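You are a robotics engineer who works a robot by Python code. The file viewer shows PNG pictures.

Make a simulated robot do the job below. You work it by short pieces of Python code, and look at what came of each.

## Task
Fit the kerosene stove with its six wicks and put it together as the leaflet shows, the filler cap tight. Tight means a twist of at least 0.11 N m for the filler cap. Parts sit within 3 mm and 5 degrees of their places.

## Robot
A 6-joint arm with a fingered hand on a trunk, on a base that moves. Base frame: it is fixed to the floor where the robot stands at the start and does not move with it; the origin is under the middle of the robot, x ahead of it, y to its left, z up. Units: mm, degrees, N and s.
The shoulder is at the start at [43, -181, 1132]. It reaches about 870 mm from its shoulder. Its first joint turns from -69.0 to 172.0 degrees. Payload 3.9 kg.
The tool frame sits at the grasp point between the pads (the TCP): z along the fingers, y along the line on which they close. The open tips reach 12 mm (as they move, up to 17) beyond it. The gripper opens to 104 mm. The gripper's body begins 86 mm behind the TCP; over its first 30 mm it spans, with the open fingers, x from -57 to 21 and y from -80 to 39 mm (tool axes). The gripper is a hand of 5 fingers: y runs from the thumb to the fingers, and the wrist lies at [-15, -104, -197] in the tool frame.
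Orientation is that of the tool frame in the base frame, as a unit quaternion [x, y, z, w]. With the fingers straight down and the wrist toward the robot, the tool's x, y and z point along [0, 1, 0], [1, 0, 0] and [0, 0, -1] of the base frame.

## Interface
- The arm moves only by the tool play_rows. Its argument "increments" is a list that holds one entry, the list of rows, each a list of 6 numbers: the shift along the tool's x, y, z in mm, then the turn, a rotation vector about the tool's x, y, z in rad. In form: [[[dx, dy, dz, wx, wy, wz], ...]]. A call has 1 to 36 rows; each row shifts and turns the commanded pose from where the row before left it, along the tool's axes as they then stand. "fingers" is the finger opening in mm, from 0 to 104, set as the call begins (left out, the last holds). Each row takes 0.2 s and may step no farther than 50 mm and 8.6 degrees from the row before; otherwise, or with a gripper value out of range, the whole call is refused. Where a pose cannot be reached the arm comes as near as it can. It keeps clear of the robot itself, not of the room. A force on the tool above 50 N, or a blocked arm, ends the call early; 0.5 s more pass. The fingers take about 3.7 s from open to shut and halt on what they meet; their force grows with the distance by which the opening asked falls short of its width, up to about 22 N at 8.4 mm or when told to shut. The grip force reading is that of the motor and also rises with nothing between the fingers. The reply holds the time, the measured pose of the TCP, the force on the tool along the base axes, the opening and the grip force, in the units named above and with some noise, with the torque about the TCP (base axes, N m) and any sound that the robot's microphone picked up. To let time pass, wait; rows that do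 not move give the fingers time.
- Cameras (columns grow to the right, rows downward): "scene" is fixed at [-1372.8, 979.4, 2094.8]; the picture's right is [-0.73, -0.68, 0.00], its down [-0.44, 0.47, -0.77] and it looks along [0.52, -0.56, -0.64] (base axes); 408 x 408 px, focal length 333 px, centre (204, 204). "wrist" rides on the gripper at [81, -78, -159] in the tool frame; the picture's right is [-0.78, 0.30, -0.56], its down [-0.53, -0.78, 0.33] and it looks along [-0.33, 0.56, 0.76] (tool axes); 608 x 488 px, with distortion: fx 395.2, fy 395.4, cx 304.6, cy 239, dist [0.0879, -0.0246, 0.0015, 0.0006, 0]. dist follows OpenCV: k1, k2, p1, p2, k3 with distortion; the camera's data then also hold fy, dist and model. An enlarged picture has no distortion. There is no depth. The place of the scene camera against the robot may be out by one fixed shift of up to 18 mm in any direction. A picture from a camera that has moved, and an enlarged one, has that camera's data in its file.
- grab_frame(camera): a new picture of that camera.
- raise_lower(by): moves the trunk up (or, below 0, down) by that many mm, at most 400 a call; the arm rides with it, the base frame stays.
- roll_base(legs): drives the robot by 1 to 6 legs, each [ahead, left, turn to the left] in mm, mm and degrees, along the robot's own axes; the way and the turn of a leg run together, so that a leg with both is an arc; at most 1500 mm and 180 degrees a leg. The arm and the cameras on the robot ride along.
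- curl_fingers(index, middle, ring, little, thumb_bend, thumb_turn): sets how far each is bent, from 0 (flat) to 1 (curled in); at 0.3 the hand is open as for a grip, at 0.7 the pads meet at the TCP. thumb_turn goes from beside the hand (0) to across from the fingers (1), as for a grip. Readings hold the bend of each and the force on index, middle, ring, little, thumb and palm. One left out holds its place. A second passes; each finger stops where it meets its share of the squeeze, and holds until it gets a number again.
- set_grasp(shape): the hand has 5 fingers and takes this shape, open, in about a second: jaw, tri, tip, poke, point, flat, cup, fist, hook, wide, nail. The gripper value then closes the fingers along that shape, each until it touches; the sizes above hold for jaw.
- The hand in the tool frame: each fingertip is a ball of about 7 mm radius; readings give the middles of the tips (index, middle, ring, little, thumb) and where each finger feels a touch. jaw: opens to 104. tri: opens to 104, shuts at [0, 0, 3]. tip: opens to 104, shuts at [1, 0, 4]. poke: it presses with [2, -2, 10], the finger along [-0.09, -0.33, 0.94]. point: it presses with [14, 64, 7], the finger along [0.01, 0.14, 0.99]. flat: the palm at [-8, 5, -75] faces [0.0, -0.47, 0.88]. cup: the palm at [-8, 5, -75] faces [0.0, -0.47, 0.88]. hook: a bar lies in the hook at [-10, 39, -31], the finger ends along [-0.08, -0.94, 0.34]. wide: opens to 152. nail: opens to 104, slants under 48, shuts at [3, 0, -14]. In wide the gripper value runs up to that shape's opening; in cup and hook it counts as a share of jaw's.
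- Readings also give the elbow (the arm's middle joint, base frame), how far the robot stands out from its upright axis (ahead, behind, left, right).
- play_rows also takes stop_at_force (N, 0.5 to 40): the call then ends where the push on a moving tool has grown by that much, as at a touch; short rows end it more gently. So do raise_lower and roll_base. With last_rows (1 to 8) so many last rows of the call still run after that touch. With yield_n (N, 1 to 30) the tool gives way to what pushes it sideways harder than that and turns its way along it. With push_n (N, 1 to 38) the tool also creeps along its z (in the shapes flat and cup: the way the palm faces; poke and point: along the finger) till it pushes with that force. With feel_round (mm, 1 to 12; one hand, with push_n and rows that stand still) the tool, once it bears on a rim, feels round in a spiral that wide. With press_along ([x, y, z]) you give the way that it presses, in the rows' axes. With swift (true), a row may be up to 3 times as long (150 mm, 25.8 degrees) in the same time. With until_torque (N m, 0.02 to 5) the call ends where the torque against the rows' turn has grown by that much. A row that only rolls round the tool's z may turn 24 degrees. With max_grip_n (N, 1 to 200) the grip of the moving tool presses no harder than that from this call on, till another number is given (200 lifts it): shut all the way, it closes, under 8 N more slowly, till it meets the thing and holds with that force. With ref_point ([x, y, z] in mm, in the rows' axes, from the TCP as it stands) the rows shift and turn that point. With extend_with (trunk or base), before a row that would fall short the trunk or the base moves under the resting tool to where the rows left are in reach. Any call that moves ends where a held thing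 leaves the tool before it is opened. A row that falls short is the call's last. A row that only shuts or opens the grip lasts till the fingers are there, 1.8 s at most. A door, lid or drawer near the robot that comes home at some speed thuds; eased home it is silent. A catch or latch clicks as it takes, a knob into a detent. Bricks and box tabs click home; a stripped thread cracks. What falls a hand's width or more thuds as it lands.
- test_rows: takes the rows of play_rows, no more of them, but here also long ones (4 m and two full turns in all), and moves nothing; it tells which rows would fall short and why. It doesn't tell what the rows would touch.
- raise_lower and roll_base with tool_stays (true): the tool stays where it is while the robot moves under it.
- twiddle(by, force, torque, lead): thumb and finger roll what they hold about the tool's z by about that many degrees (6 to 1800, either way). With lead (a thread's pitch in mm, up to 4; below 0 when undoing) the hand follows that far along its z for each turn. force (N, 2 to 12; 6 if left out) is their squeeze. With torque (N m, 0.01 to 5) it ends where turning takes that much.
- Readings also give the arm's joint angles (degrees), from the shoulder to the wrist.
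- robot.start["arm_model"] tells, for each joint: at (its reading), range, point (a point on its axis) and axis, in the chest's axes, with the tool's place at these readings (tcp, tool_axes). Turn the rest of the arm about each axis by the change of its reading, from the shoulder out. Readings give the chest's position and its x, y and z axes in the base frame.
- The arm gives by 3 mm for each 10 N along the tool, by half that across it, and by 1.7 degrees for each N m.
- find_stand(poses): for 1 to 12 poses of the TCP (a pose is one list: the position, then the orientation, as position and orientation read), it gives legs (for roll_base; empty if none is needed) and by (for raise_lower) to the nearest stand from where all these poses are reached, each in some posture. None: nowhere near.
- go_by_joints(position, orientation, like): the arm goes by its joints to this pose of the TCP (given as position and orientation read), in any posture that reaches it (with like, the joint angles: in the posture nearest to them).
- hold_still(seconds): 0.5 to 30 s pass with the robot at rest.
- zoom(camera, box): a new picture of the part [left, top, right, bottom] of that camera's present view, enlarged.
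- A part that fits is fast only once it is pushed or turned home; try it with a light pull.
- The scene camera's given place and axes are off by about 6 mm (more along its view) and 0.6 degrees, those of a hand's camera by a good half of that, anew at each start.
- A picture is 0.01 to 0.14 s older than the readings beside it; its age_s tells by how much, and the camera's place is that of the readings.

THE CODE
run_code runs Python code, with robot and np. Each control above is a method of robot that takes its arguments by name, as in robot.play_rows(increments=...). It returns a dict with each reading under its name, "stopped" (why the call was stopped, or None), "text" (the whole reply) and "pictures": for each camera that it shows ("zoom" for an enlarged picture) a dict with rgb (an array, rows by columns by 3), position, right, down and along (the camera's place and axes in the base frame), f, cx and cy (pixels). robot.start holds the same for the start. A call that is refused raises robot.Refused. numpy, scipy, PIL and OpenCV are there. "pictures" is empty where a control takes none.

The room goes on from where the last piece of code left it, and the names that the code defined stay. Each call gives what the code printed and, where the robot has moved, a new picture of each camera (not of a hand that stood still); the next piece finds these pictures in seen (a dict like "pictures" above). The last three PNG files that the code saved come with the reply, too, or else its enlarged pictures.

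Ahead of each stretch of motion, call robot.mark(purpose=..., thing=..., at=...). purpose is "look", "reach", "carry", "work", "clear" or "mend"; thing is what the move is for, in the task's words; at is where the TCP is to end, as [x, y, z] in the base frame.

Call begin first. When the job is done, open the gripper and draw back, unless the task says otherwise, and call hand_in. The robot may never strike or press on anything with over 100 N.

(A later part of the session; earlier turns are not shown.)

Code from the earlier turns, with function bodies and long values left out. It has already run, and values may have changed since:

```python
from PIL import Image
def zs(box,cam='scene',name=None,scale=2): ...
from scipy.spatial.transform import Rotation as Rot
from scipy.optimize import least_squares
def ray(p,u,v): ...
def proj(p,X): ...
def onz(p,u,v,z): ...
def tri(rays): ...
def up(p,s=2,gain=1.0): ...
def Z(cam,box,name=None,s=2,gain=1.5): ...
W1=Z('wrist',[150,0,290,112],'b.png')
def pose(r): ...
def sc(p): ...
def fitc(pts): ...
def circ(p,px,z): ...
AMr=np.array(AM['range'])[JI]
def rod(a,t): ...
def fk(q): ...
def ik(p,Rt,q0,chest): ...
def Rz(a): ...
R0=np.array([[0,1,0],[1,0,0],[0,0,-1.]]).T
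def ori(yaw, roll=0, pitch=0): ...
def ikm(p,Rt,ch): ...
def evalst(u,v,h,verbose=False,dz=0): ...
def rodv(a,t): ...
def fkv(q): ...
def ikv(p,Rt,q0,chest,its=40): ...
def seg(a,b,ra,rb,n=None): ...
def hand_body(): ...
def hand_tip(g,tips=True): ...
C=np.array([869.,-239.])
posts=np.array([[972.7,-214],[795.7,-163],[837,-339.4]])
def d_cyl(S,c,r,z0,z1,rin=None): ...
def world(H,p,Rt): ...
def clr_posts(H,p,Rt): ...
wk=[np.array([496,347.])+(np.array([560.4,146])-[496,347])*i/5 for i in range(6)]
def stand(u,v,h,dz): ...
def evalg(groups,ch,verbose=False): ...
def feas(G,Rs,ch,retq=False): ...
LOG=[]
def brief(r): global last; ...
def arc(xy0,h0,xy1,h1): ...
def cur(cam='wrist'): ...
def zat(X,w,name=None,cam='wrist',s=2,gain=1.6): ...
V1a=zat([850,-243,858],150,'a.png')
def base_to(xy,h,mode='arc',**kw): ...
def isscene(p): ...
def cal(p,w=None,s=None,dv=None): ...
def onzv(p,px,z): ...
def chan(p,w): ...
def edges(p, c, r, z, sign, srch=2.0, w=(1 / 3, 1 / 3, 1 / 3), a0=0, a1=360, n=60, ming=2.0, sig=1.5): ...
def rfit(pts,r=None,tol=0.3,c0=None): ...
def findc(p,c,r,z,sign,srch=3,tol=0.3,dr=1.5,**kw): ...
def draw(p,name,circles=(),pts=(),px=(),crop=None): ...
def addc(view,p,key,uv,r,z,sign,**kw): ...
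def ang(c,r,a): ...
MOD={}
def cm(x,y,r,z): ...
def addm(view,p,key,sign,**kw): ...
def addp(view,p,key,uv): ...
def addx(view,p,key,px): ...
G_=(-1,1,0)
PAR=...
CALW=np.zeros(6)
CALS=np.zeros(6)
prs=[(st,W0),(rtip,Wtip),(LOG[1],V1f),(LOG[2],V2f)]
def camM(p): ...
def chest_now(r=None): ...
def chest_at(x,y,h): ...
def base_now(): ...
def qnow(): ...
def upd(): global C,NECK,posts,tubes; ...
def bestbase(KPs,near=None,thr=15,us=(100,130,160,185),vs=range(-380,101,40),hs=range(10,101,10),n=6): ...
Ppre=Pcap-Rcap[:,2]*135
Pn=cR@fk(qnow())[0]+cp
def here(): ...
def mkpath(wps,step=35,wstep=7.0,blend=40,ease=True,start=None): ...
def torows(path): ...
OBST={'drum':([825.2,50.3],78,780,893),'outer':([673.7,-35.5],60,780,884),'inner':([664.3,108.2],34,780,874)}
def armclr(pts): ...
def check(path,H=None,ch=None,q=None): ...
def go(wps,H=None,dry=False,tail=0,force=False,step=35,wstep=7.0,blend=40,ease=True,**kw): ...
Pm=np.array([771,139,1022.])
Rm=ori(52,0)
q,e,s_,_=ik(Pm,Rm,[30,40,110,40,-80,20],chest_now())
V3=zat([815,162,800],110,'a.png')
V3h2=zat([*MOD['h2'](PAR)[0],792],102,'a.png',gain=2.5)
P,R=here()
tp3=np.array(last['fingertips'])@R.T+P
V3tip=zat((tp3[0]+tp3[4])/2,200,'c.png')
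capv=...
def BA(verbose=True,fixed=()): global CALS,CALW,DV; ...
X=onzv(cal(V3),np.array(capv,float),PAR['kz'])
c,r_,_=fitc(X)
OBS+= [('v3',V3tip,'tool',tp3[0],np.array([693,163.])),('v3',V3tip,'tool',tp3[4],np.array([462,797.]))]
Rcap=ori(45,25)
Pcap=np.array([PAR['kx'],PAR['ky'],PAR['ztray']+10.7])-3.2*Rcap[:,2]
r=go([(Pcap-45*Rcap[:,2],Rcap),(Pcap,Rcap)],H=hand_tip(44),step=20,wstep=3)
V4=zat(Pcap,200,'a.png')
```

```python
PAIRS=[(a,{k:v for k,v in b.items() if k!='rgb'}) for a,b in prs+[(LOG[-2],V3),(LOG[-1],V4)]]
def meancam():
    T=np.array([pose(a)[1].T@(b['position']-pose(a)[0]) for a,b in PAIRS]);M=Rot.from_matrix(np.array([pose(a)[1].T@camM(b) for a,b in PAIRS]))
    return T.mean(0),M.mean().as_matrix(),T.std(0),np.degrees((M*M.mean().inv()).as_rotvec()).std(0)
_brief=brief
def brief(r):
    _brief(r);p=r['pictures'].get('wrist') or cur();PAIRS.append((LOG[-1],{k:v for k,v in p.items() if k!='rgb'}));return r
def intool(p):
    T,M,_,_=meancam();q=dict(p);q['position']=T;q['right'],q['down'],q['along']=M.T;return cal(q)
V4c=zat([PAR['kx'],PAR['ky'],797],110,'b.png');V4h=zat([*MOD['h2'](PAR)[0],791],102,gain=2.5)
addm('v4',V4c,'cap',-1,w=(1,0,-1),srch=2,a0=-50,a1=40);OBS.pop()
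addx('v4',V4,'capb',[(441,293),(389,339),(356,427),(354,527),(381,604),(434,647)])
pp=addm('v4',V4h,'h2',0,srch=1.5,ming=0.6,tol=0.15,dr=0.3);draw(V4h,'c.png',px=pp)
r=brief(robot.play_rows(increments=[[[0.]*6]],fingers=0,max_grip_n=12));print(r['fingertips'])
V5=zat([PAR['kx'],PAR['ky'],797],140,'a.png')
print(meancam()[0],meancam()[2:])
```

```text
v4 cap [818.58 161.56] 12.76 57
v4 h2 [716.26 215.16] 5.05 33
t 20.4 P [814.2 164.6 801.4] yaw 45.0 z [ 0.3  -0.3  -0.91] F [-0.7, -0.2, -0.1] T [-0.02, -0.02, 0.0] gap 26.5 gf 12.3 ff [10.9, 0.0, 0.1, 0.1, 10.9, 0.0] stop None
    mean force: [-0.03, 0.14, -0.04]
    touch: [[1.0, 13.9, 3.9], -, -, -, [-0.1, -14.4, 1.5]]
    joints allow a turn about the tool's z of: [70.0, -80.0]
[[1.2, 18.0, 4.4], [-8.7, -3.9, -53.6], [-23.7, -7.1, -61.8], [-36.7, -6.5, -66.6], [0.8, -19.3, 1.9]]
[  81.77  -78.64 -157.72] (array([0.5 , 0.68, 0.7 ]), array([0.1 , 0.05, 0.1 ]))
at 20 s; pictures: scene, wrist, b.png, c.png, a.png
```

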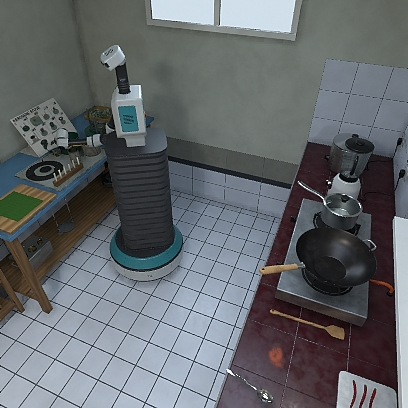

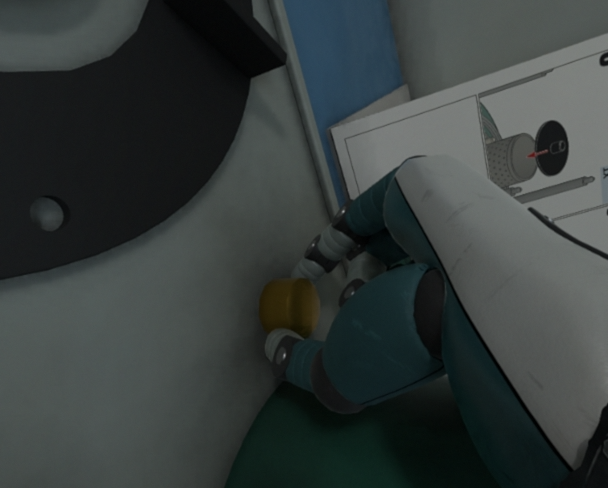

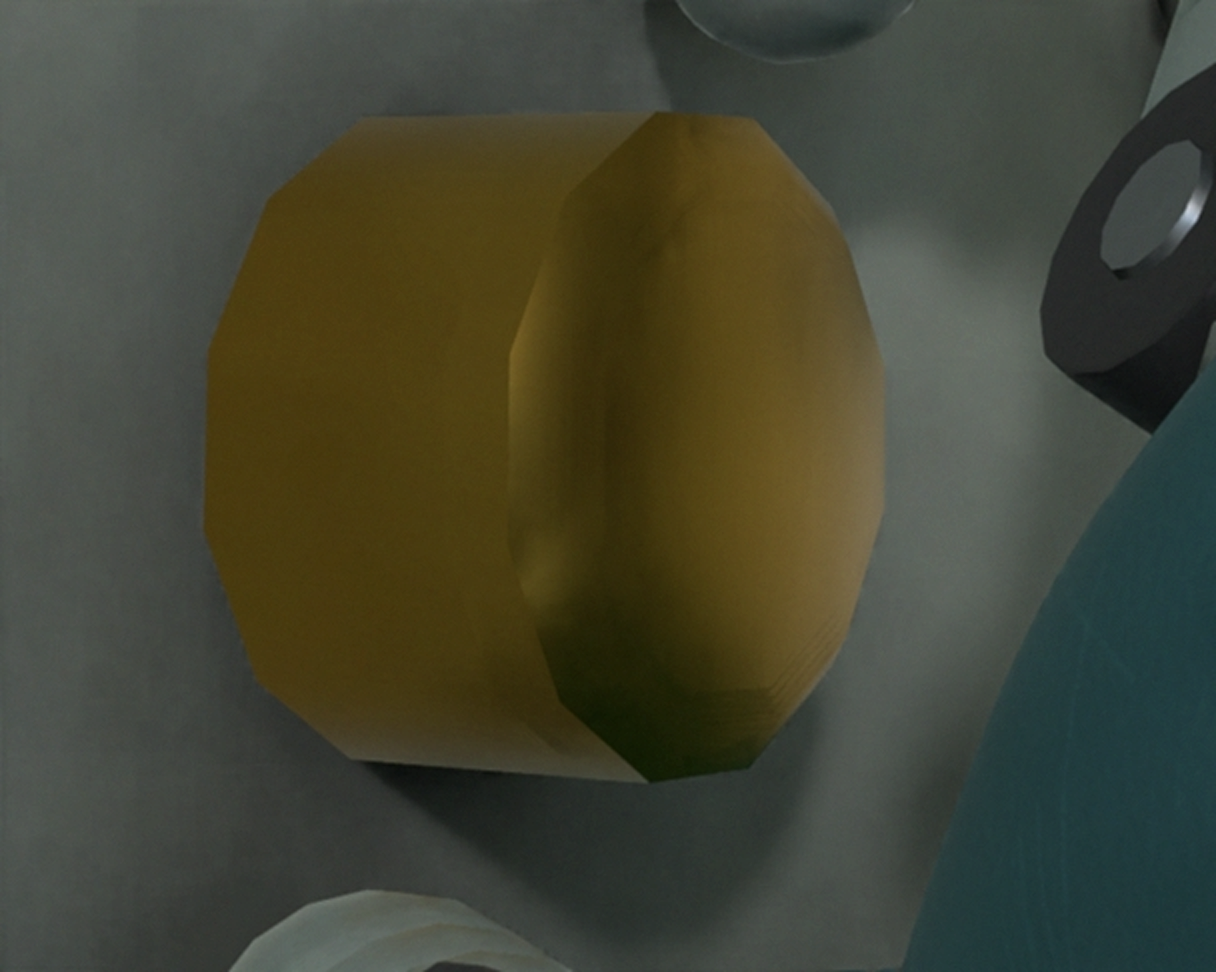

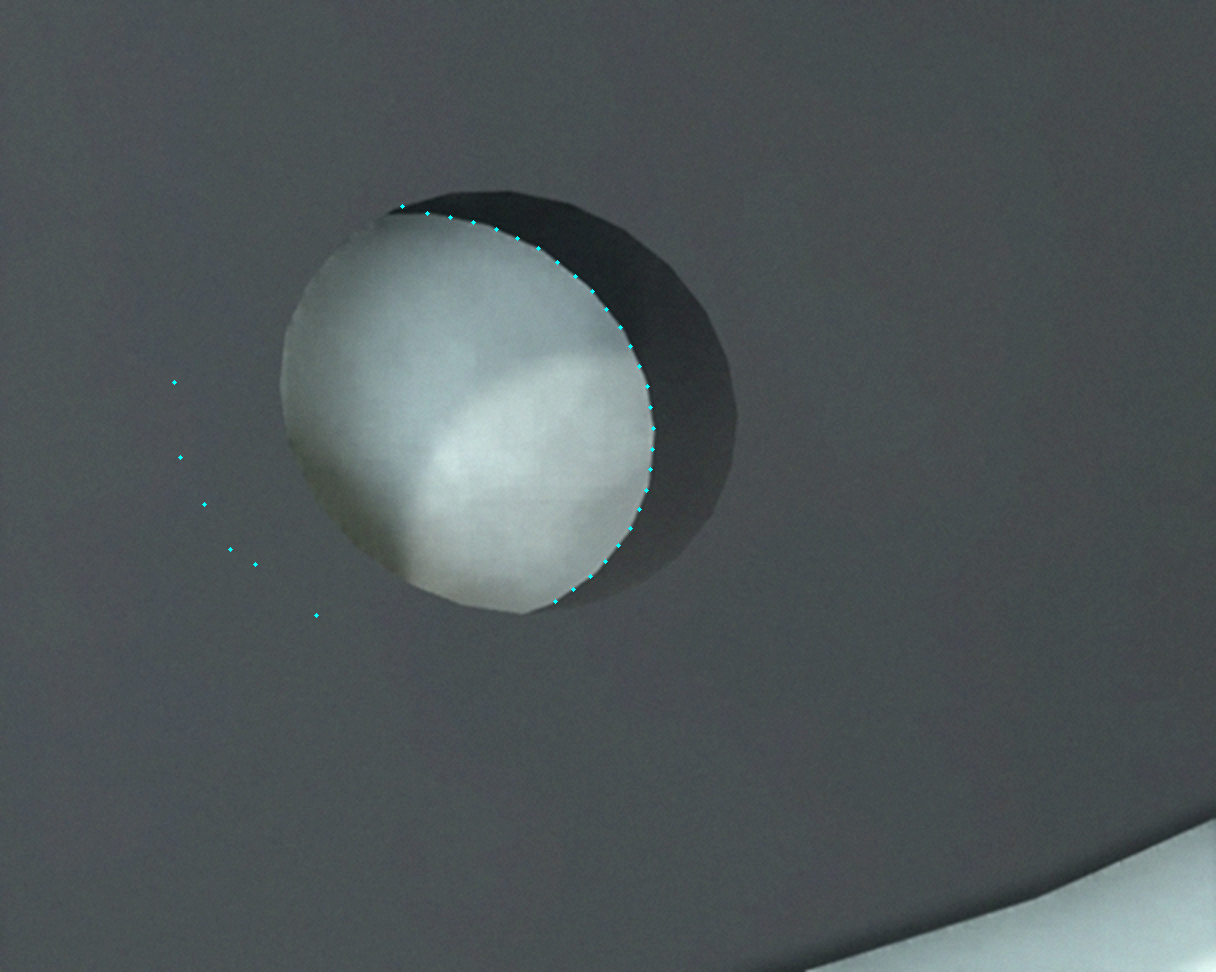

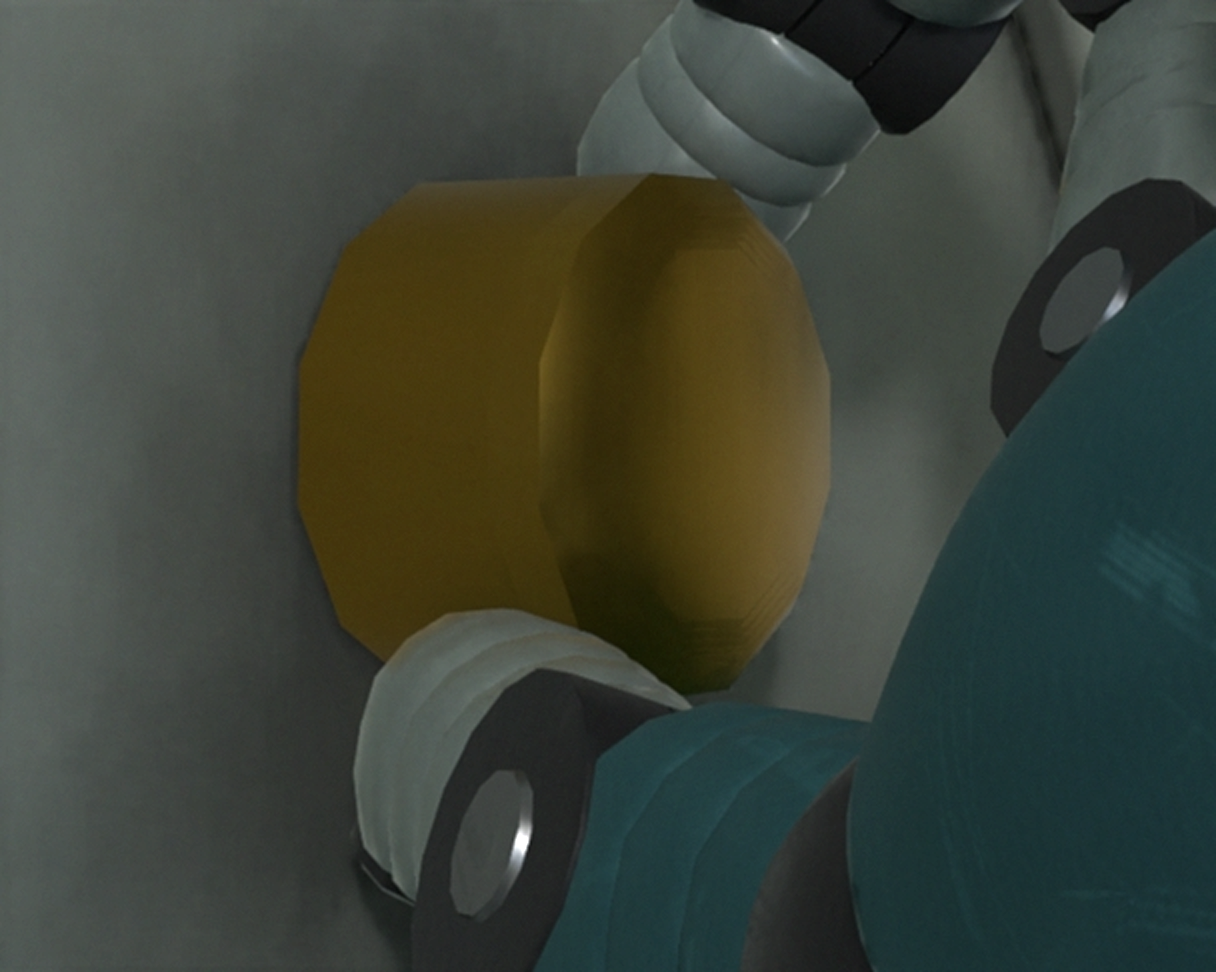

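```python
OBS=[o for o in OBS if not(o[0]=='v4' and o[3]=='h2')]
addx('v4',V4h,'h2',[(280,385),(287,330),(330,258),(388,212),(452,192),(510,190),(572,203),(625,230),(672,266),(708,312),(730,365),(738,415),(732,468),(710,518),(522,613),(462,604),(405,579)])
addx('v4',V4c,'cap',[(656,112),(754,119),(836,214),(884,364),(885,513),(840,658),(750,768),(651,783),(559,700),(508,538),(511,353)])
BA()
def sweep(P_,R_,b0,b1,H,q):
    leg=arc(b0[:2],b0[2],b1[:2],b1[2]);hc=(1e9,'');ac=(1e9,'');pts0=fk(q)[2]
    for t in np.linspace(0,1,25):
        th=np.radians(leg[2]*t)+1e-9;Vm=np.array([[np.sin(th),-(1-np.cos(th))],[1-np.cos(th),np.sin(th)]])/th
        xy=np.array(b0[:2])+Rz(b0[2])[:2,:2]@Vm@leg[:2]*t;M=Rz(leg[2]*t);p=M@(P_-[*b0[:2],0])+[*xy,0];RR=M@R_;S=world(H,p,RR)
        hc=min([hc,(round(float(clr_posts(H,p,RR)),1),'posts')]+[(round(float(d_cyl(S,*v).min()),1),k) for k,v in OBST.items()]+[(round(float(d_cyl(S,c,5,780,882).min()),1),'wick') for c in wk])
        cp,cR=chest_at(*xy,b0[2]+leg[2]*t);ac=min(ac,armclr(pts0@cR.T+cp))
    print('sweep hand',hc,'arm',ac,'end',p);return hc[0]>8 and ac[0]>15
def via(P1,R1,b0,b1):
    M=Rz(b0[2]-b1[2]);return M@(np.array(P1,float)-[*b1[:2],0])+[*b0[:2],0],M@R1
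bestbase([((765,-269,848),ori(120,25)),((765,-269,848),ori(80,25)),((765,-269,845),ori(60)),((765,-269,845),ori(90)),((730,-250,930),ori(70,25))],thr=15)
b0=base_now();b1=np.array([175,-95,22.]);Pv,Rv=via([735,-245,935],ori(55,25),b0,b1);print(Pv)
path=go([(Pcap-70*Rcap[:,2],Rcap),(np.array([780,165,925]),ori(55,25)),(Pv,Rv)],H=hand_tip(28),dry=True)
qv=ik(Pv,Rv,qnow(),chest_now())[0];sweep(Pv,Rv,b0,b1,hand_tip(28),qv)
check(mkpath([([760,-269,880],ori(118,25))],start=(np.array([735,-245,935.]),ori(55,25))),hand_tip(28),chest_at(*b1),qv)
```

```text
Cx=868.31(0.7) Cy=-242.99(0.5) phi=164.05(0.1) Rt=45.98(0.1) zt=859.39(0.8) rt=7.83(0.0) nx=764.91(1.0) ny=-268.75(0.5) nz=842.67(1.0) Rp=105.10(0.2) pphi=134.04(0.1) zp=981.47(0.7) dx=824.96(0.6) dy=50.80(0.4) dr=77.89(0.1) dz=892.23(0.7) dri=74.84(0.1) ox=673.37(0.5) oy=-35.38(0.3) orr=59.43(0.1) oz=882.60(0.7) ori=56.33(0.1) ix=663.79(0.6) iy=108.58(0.3) ir=33.98(0.1) iri=31.17(0.1) iz=872.46(0.7) ztray=787.60(0.7) gx=702.61(0.7) gy=319.88(0.5) gphi=38.15(0.1) gR=104.91(0.3) gz=791.37(0.7) ghr=4.99(0.0) kx=814.41(0.6) ky=162.94(0.4) kr=14.53(0.0) kz=803.62(0.7)
W [ 2.14  2.43  1.29 -0.1  -0.08  0.21] [0.44 0.4  0.77 0.06 0.06 0.07] S [-7.76 -3.21 21.64 -0.31  0.36 -0.4 ]
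dv rms [0.2  0.31 0.45 0.02 0.05 0.03]
big [('v1', 'p0', 0.51), ('v1', 'p2', 0.68), ('v0', 'p1', 0.4), ('v2', 'tool', 0.51), ('v3', 'tool', 0.49)]
[[ 156. -135.   30.  100. -180.   20.  138.]
 [ 197. -162.   30.  130. -220.   17.  155.]
 [ 185.  -39.   20.  160. -100.   18.  161.]
 [ 169. -173.   30.  100. -220.   22.  161.]
 [ 156.  -50.   20.  130. -100.   18.  162.]
 [ 198.  -77.   20.  160. -140.   22.  163.]]
best [[ 156. -135.   20.  100. -180.   23.  181.]
 [ 210. -285.   30.  100. -340.   23.  257.]
 [ 169. -173.   20.  100. -220.   23.  199.]]
[739.86  95.55 935.  ]
rows 10 margin 25 sing 83 err 0.1 arm (56, 'inner') hand (20.5, 'drum') q [  2.  30. 119.  25. -73. -26.]
sweep hand (1.2, 'posts') arm (124, 'outer') end [ 735. -245.  935.]
rows 11 margin 25 sing 81 err 0.3 arm (66, 'p1') hand (48.1, 'posts') q [  18.   42.   84.   82.  -86. -105.]
at 20 s; pictures: none, as the robot has not moved
```

```python
b1=np.array([160,-120,25.]);Pe=np.array([702,-245,935.]);Re=ori(62,25);Pv,Rv=via(Pe,Re,b0,b1);print(Pv)
wps=[(Pcap-70*Rcap[:,2],Rcap),(np.array([775,165,925]),ori(58,25)),(Pv,Rv)]
qv=ik(Pv,Rv,qnow(),chest_now())[0]
assert sweep(Pv,Rv,b0,b1,hand_tip(28),qv)
robot.mark(purpose='carry',thing='filler cap',at=[764,-269,848])
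r=go(wps,H=hand_tip(28))
r=base_to(b1[:2],b1[2])
V6=zat([*C,859],200,'a.png');V6f=cur();P,R=here();V6c=zat(P+R[:,2]*4,120,'b.png')
```

```text
[719.58  80.12 935.  ]
sweep hand (30.6, 'posts') arm (140, 'outer') end [ 702. -245.  935.]
rows 11 margin 20 sing 69 err 0.1 arm (55, 'inner') hand (20.2, 'drum') q [ -5.  36. 124.  29. -69. -25.]
t 23.9 P [719.9  78.  935. ] yaw 88.9 z [ 0.43 -0.01 -0.9 ] F [0.4, -0.8, 0.2] T [0.0, -0.02, 0.01] gap 25.2 gf 12.2 ff [10.5, 0.0, 0.1, 0.1, 10.5, 0.0] stop None
    touch: [[1.0, 14.6, 3.9], -, -, -, [1.5, -13.8, 2.7]]
    joints allow a turn about the tool's z of: [70.0, -60.0]
t 26.1 P [ 695.9 -243.6  935.2] yaw 61.6 z [ 0.38 -0.2  -0.9 ] F [0.6, -0.4, 0.7] T [-0.02, -0.03, -0.02] gap 25.2 gf 11.7 ff [10.5, 0.0, 0.0, 0.1, 10.6, 0.1] stop None
    touch: [[0.9, 13.4, 4.2], -, -, -, [1.6, -14.4, 2.6]]
leg [-57.24 -32.65 -26.9 ] base [156.0, -117.1, 25.0]
at 26 s; pictures: scene, wrist, a.png, b.png
```

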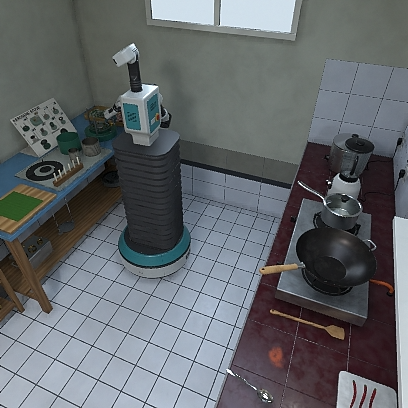

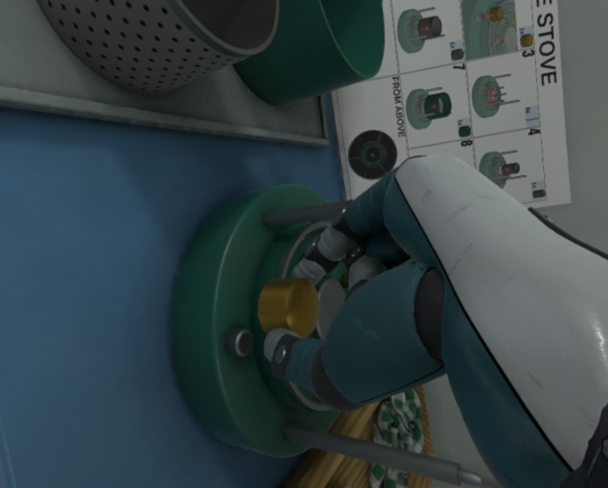

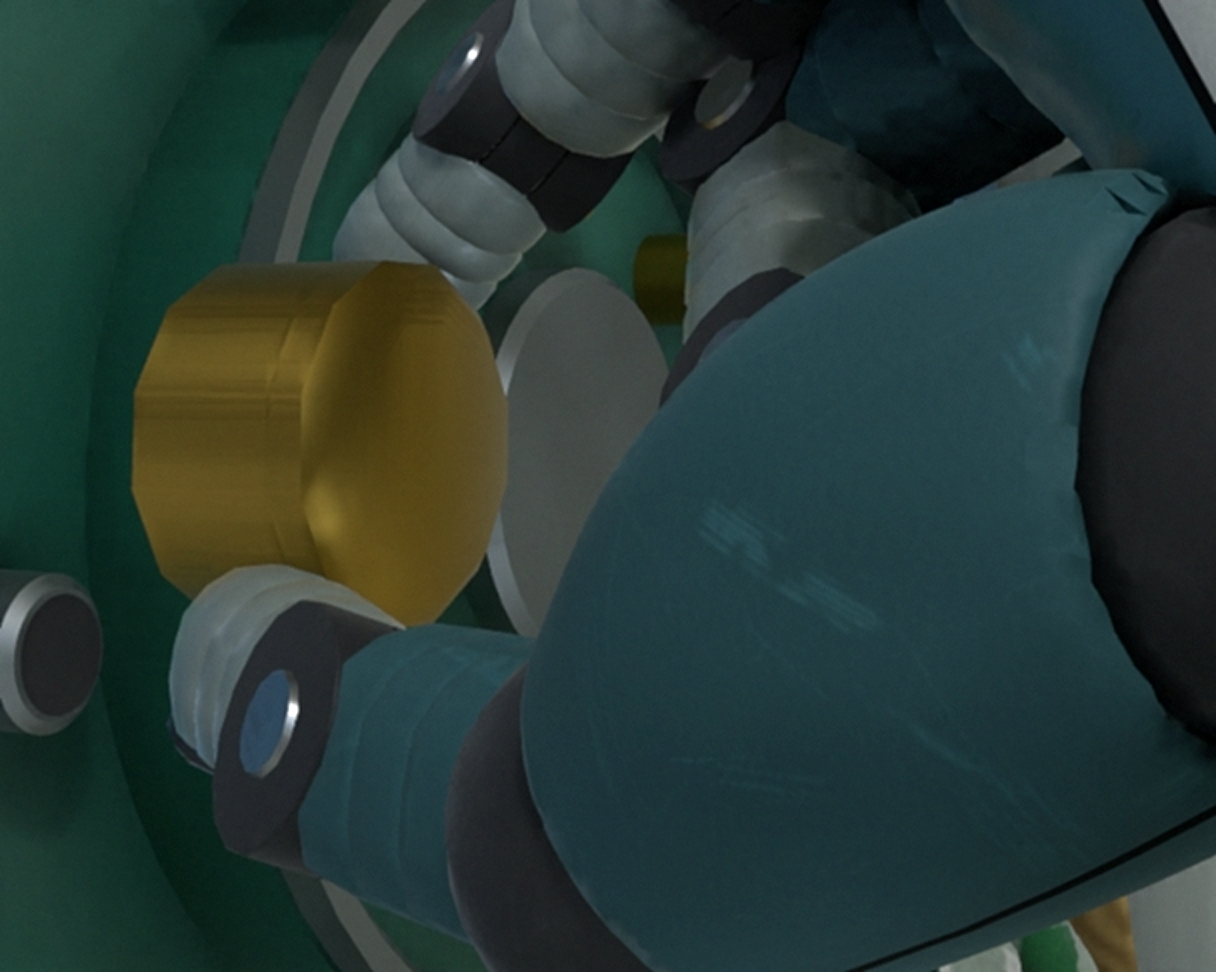

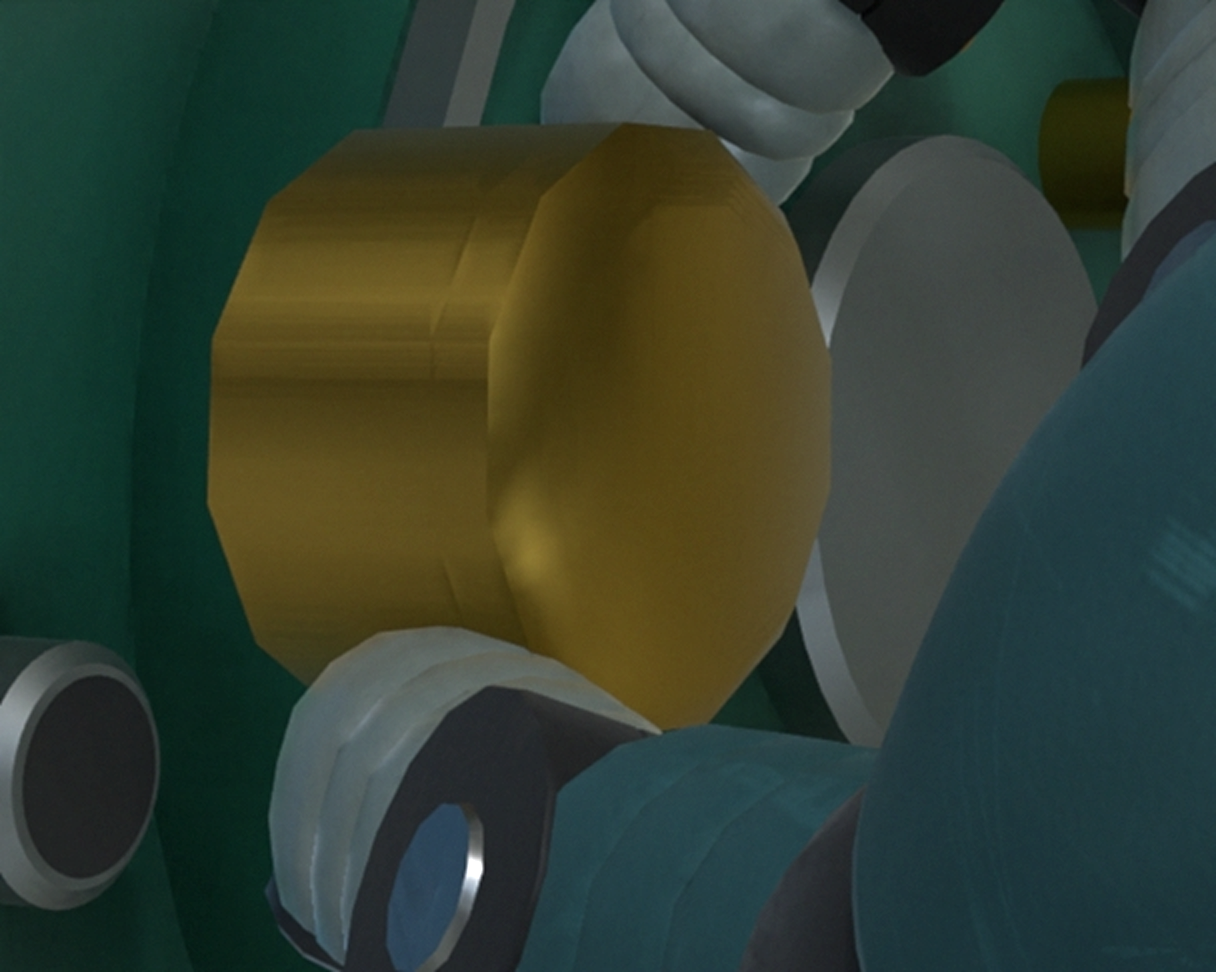

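```python
def cappose(p,top,bot):
    q=intool(p);Rn=rod([0,1,0],np.radians(25))
    def pts(x):
        M=Rot.from_rotvec(x[3:]).as_matrix()@Rn
        return [np.array([14.53*np.cos(np.radians(a)),14.53*np.sin(np.radians(a)),z])@M.T+x[:3] for a,z in [(45+30*k,-16) for k in top]+[(45+30*k,0) for k in bot]],M
    uv=np.array(list(top.values())+list(bot.values()),float)
    s=least_squares(lambda x:(proj(q,pts(x)[0])-uv).ravel(),[4,0,13,0,0,0]);M=pts(s.x)[1]
    print('cap bottom centre',s.x[:3],'axis',M[:,2].round(3).tolist(),'dev',np.degrees(s.x[3:]),'rms',np.sqrt((s.fun**2).mean()));return s.x[:3],M[:,2]
cappose(V4c,{0:(656,112),1:(754,119),2:(836,214),3:(884,364),4:(885,513),5:(840,658),6:(750,768),7:(651,783),8:(559,700),9:(508,538),10:(511,353)},{0:(363,117),11:(268,200),10:(208,353),9:(204,530),8:(256,680),7:(352,759)})
cb,cax=cappose(V6c,{0:(622,123),1:(710,130),2:(785,217),3:(831,352),4:(830,494),5:(781,637),10:(490,340),9:(487,511),11:(541,200)},{0:(355,129),11:(268,201),10:(211,342),9:(207,503),8:(255,642)})
V6n=zat(NECK-[0,0,5],102,'a.png',gain=2.2)
L1=Z('wrist',[335,110,437,192],None,gain=2);Image.fromarray(L1['rgb']).rotate(90,expand=True).save('b.png')
L2=Z('wrist',[395,60,560,200],None,gain=2);Image.fromarray(L2['rgb']).rotate(90,expand=True).save('c.png')
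V6p=zat([*posts[1],978],102,gain=2.2);V6s=Z('wrist',[160,200,400,440],gain=2.2);V6d=Z('wrist',[150,0,400,200],gain=2)
```

```text
cap bottom centre [ 4.68 -0.38 12.88] axis [0.408, 0.007, 0.913] dev [-0.87 -0.9  -0.98] rms 4.040785207401858
cap bottom centre [ 5.1   0.05 12.61] axis [0.413, 0.004, 0.911] dev [-0.53 -0.58 -0.65] rms 2.720809856060583
at 26 s; pictures: a.png, b.png, c.png
```

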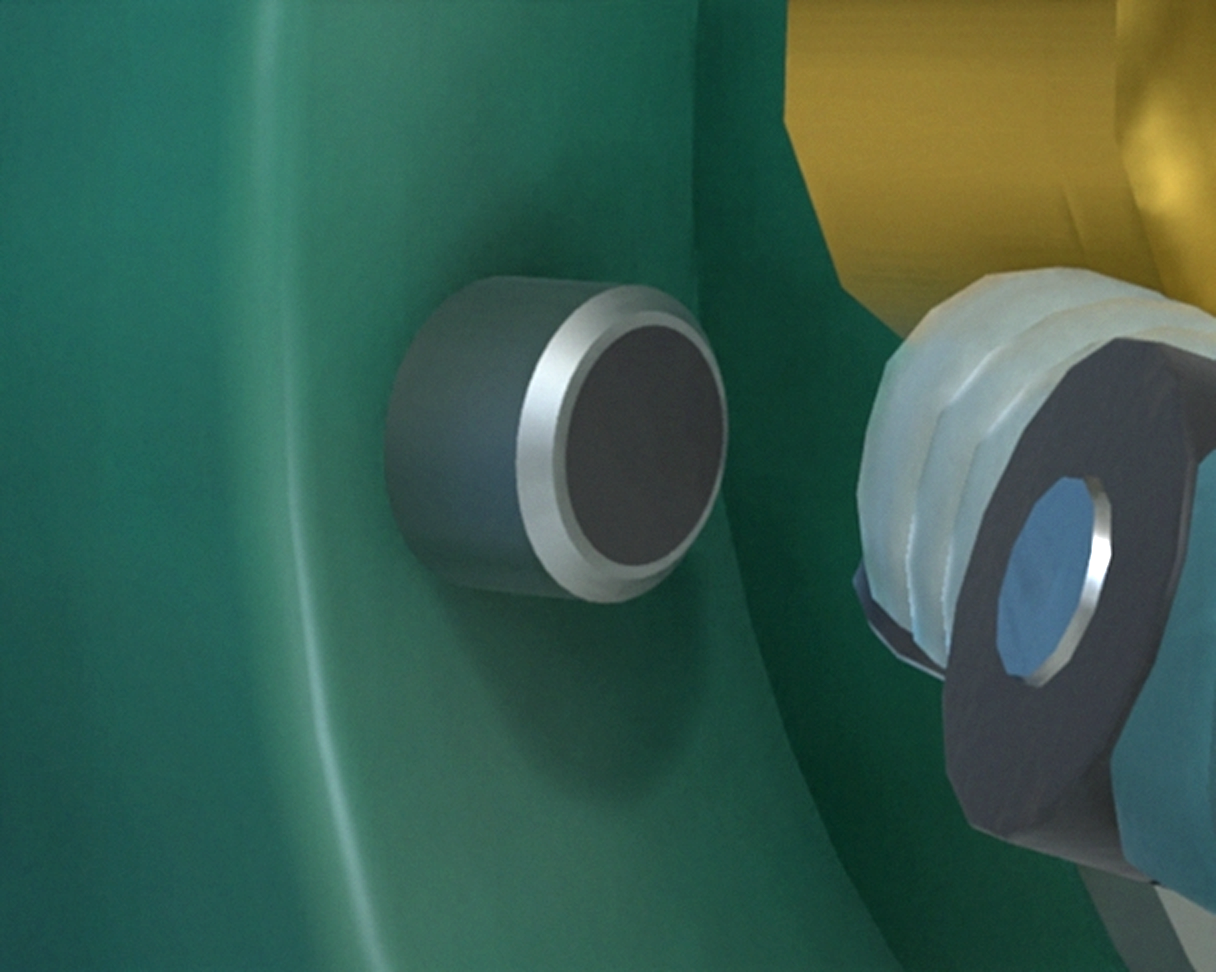

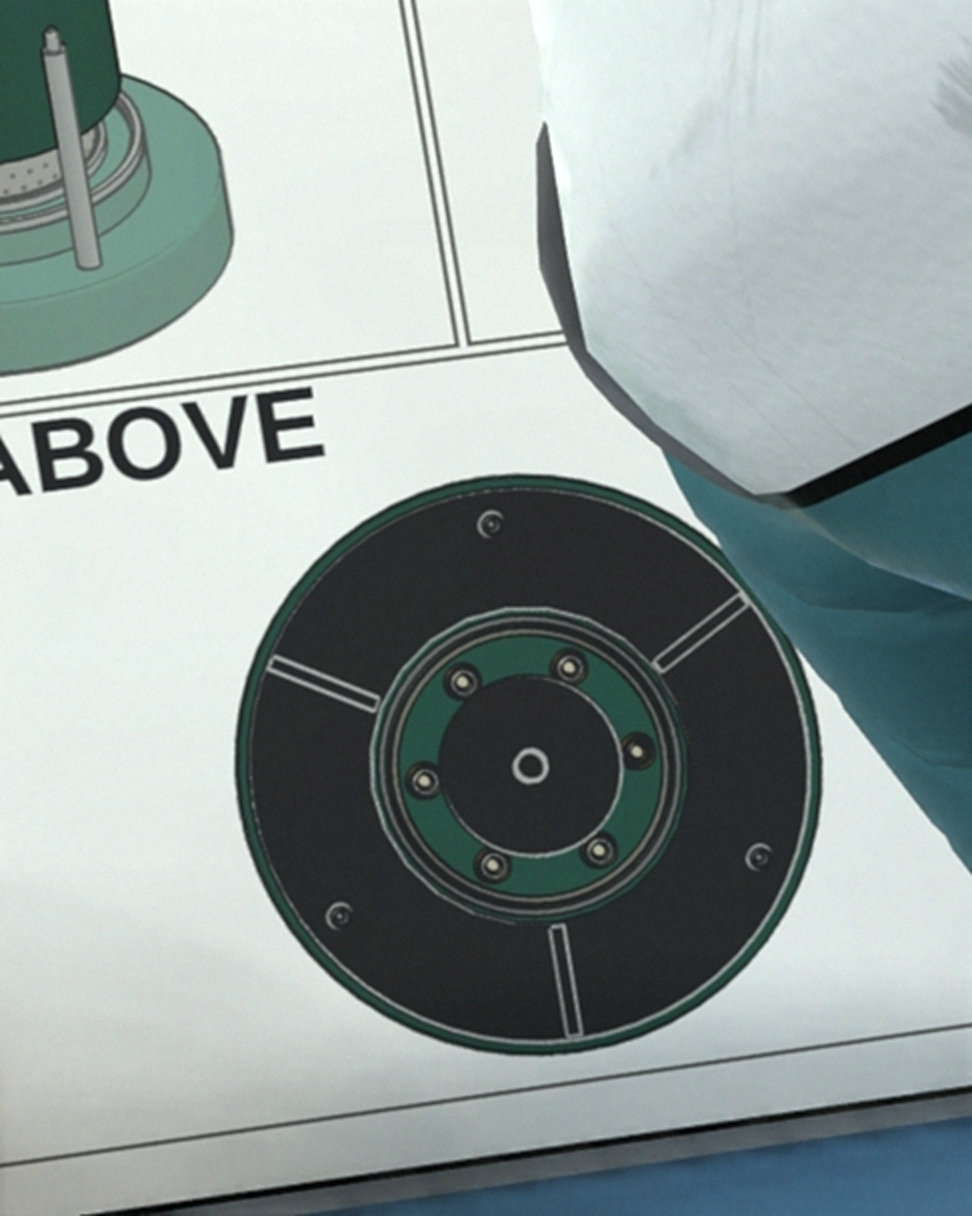

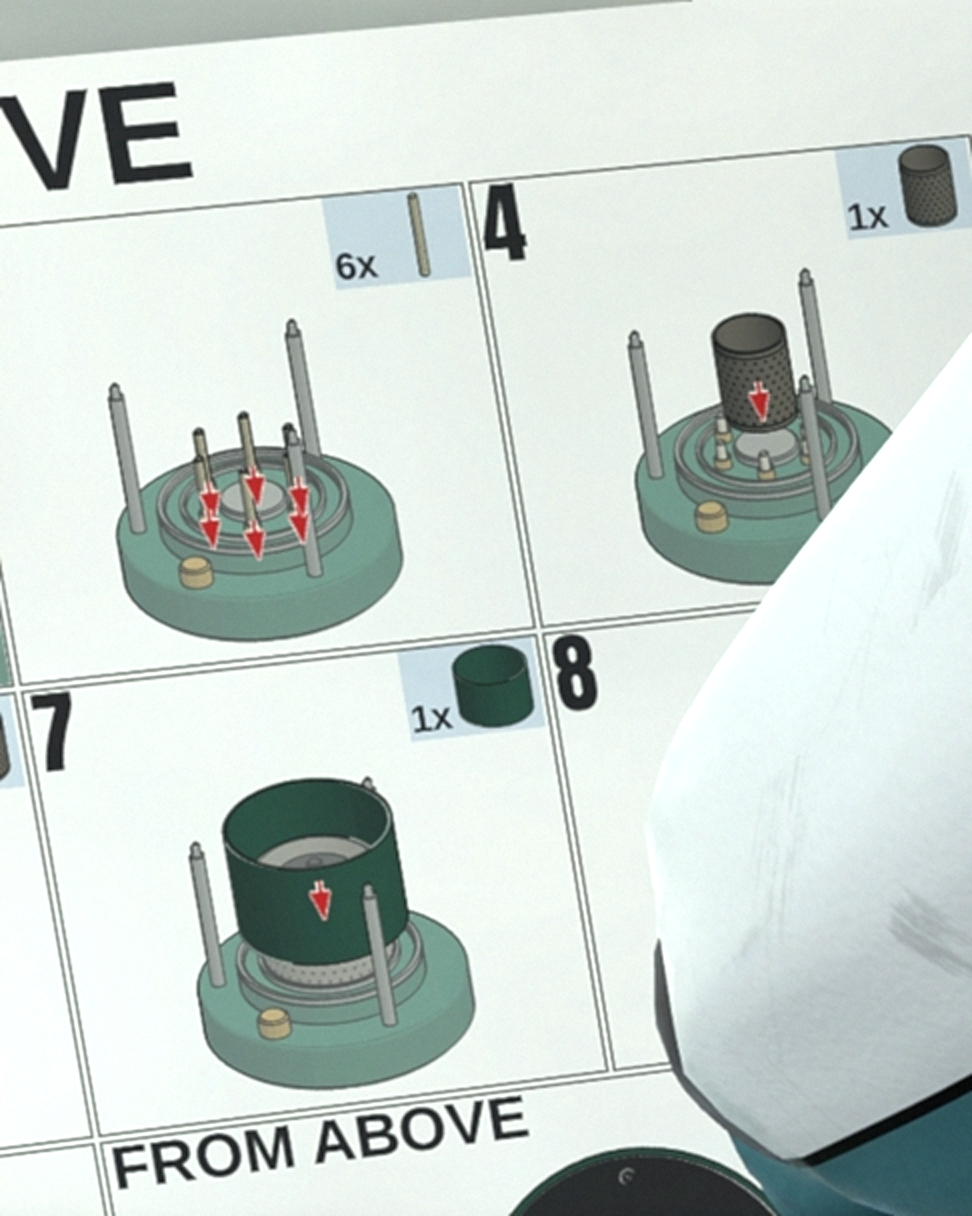

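```python
OBS=[o for o in OBS if not(o[3]=='neck' and o[0]!='s')]
for v,p in (('v0',W1),('v1',V1a),('v6',V6n)): pp=addm(v,p,'neck',1,srch=0.8,ming=0.8,tol=0.12,dr=0.7)
q=cal(V6n);PAR.update(ztank=830.,nro=9.5);MOD['neckb']=cm('nx','ny','nro','ztank')
addx('v6',V6n,'neckb',[(490,277),(452,297),(420,337),(395,390),(385,440),(388,495),(405,545),(440,578)])
draw(q,'b.png',px=pp)
pp=addm('v6',V6d,'drum',-1,w=G_,srch=2,ming=1,a0=-90,a1=0)+addm('v6',V6d,'outeri',1,srch=1.5,ming=1)+addm('v6',V6d,'drumb',-1,w=G_,srch=2,ming=1,a0=200,a1=270);draw(V6d,'c.png',px=pp)
BA()
def ori_axis(yaw,ax):
    # tool orientation in which the held thing's axis ax (tool frame) points straight down
    ax=np.array(ax)/np.linalg.norm(ax);y=np.array([0,1.,0]);y-=ax*(ax@y);y/=np.linalg.norm(y);return Rz(yaw)@R0@np.stack([np.cross(y,ax),y,ax],1).T
cax=np.array([0.42,0.0,0.907]);Rn=ori_axis(118,cax);Pn=NECK-Rn@cb
r=go([(Pn+[-10,0,55],ori_axis(108,cax)),(Pn+[0,0,22],Rn)],H=hand_tip(28),step=25,wstep=8)
V7=zat(NECK+[0,0,14],160,'a.png',gain=2.2)
```

```text
Traceback (most recent call last):
  File "code37", line 2, in <module>
    OBS=[o for o in OBS if not(o[3]=='neck' and o[0]!='s')]
                               ^^^^^^^^^^^^
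ValueError: The truth value of an array with more than one element is ambiguous. Use a.any() or a.all()
at 26 s; pictures: none, as the robot has not moved
```

```python
def drop(view,key):
    global OBS
    OBS=[o for o in OBS if not(o[0]==view and isinstance(o[3],str) and o[3]==key)]
drop('v0','neck');drop('v1','neck')
for v,p in (('v0',W1),('v1',V1a),('v6',V6n)):
    q=cal(p);uv={'v0':(347,681),'v1':(368,911),'v6':(643,446)}[v];pp=addc(v,p,'neck',uv,7.3,NECK[2],1,srch=0.6,ming=0.8,tol=0.12,dr=0.7)
q=cal(V6n);PAR.update(ztank=830.,nro=9.5);MOD['neckb']=cm('nx','ny','nro','ztank')
addx('v6',V6n,'neckb',[(490,277),(452,297),(420,337),(395,390),(385,440),(388,495),(405,545),(440,578)])
draw(q,'b.png',px=pp)
pp=addm('v6',V6d,'drum',-1,w=G_,srch=2,ming=1,a0=-90,a1=0)+addm('v6',V6d,'outeri',1,srch=1.5,ming=1)+addm('v6',V6d,'drumb',-1,w=G_,srch=2,ming=1,a0=200,a1=270);draw(V6d,'c.png',px=pp)
BA()
def ori_axis(yaw,ax):
    ax=np.array(ax)/np.linalg.norm(ax);y=np.array([0,1.,0]);y-=ax*(ax@y);y/=np.linalg.norm(y);return Rz(yaw)@R0@np.stack([np.cross(y,ax),y,ax],1).T
cax=np.array([0.42,0.0,0.907]);Rn=ori_axis(118,cax);Pn=NECK-Rn@cb
assert np.linalg.norm(NECK-[765,-269,842.7])<4
r=go([(Pn+[-10,0,55],ori_axis(108,cax)),(Pn+[0,0,22],Rn)],H=hand_tip(28),step=25,wstep=8)
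V7=zat(NECK+[0,0,14],160,'a.png',gain=2.2)
```

```text
v0 neck [ 765.47 -268.82] 7.15 55
v1 neck [ 764.68 -268.08] 7.13 59
v6 neck [ 765.22 -268.16] 7.17 60
v6 drum [825.52  53.53] 78.76 53
v6 outeri [673.3  -34.04] 56.66 20
v6 drumb [823.09  46.09] 71.66 14
Cx=868.29(0.6) Cy=-243.03(0.4) phi=164.03(0.1) Rt=45.99(0.1) zt=859.29(0.6) rt=7.83(0.0) nx=765.21(0.7) ny=-268.74(0.4) nz=842.33(0.8) nr=7.15(0.0) Rp=105.11(0.2) pphi=134.02(0.1) zp=981.39(0.6) dx=824.75(0.5) dy=50.77(0.3) dr=77.84(0.1) dz=892.39(0.6) dri=74.81(0.1) ox=673.24(0.5) oy=-35.40(0.3) orr=59.42(0.1) oz=882.73(0.6) ori=56.33(0.1) ix=663.64(0.5) iy=108.53(0.3) ir=33.98(0.1) iri=31.16(0.1) iz=872.59(0.6) ztray=787.69(0.6) gx=702.46(0.6) gy=319.77(0.5) gphi=38.16(0.1) gR=104.84(0.3) gz=791.48(0.7) ghr=4.98(0.0) kx=814.20(0.6) ky=162.89(0.4) kr=14.52(0.0) kz=803.71(0.6) ztank=829.75(0.8) nro=9.60(0.1)
W [ 2.11  2.46  1.32 -0.13 -0.09  0.22] [0.4  0.38 0.71 0.06 0.05 0.06] S [-7.64 -4.02 22.07 -0.32  0.35 -0.41]
dv rms [0.22 0.28 0.45 0.03 0.05 0.04]
big [('v1', 'p0', 0.51), ('v1', 'p2', 0.66), ('v0', 'p1', 0.4), ('v2', 'tool', 0.54), ('v3', 'tool', 0.43)]
rows 10 margin 20 sing 69 err 0.2 arm (62, 'p1') hand (52.4, 'posts') q [  21.   41.   80.   80.  -86. -106.]
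t 29.4 P [ 765.  -269.3  878. ] yaw 118.2 z [ 0.37  0.2  -0.91] F [-0.2, -0.2, 0.1] T [0.04, -0.01, 0.0] gap 25.2 gf 11.8 ff [10.4, 0.0, 0.0, 0.0, 10.5, 0.0] stop None
    touch: [[1.1, 13.9, 3.7], -, -, -, [0.4, -14.1, 2.6]]
    joints allow a turn about the tool's z of: [240.0, -50.0]
at 29 s; pictures: scene, wrist, b.png, c.png, a.png
```

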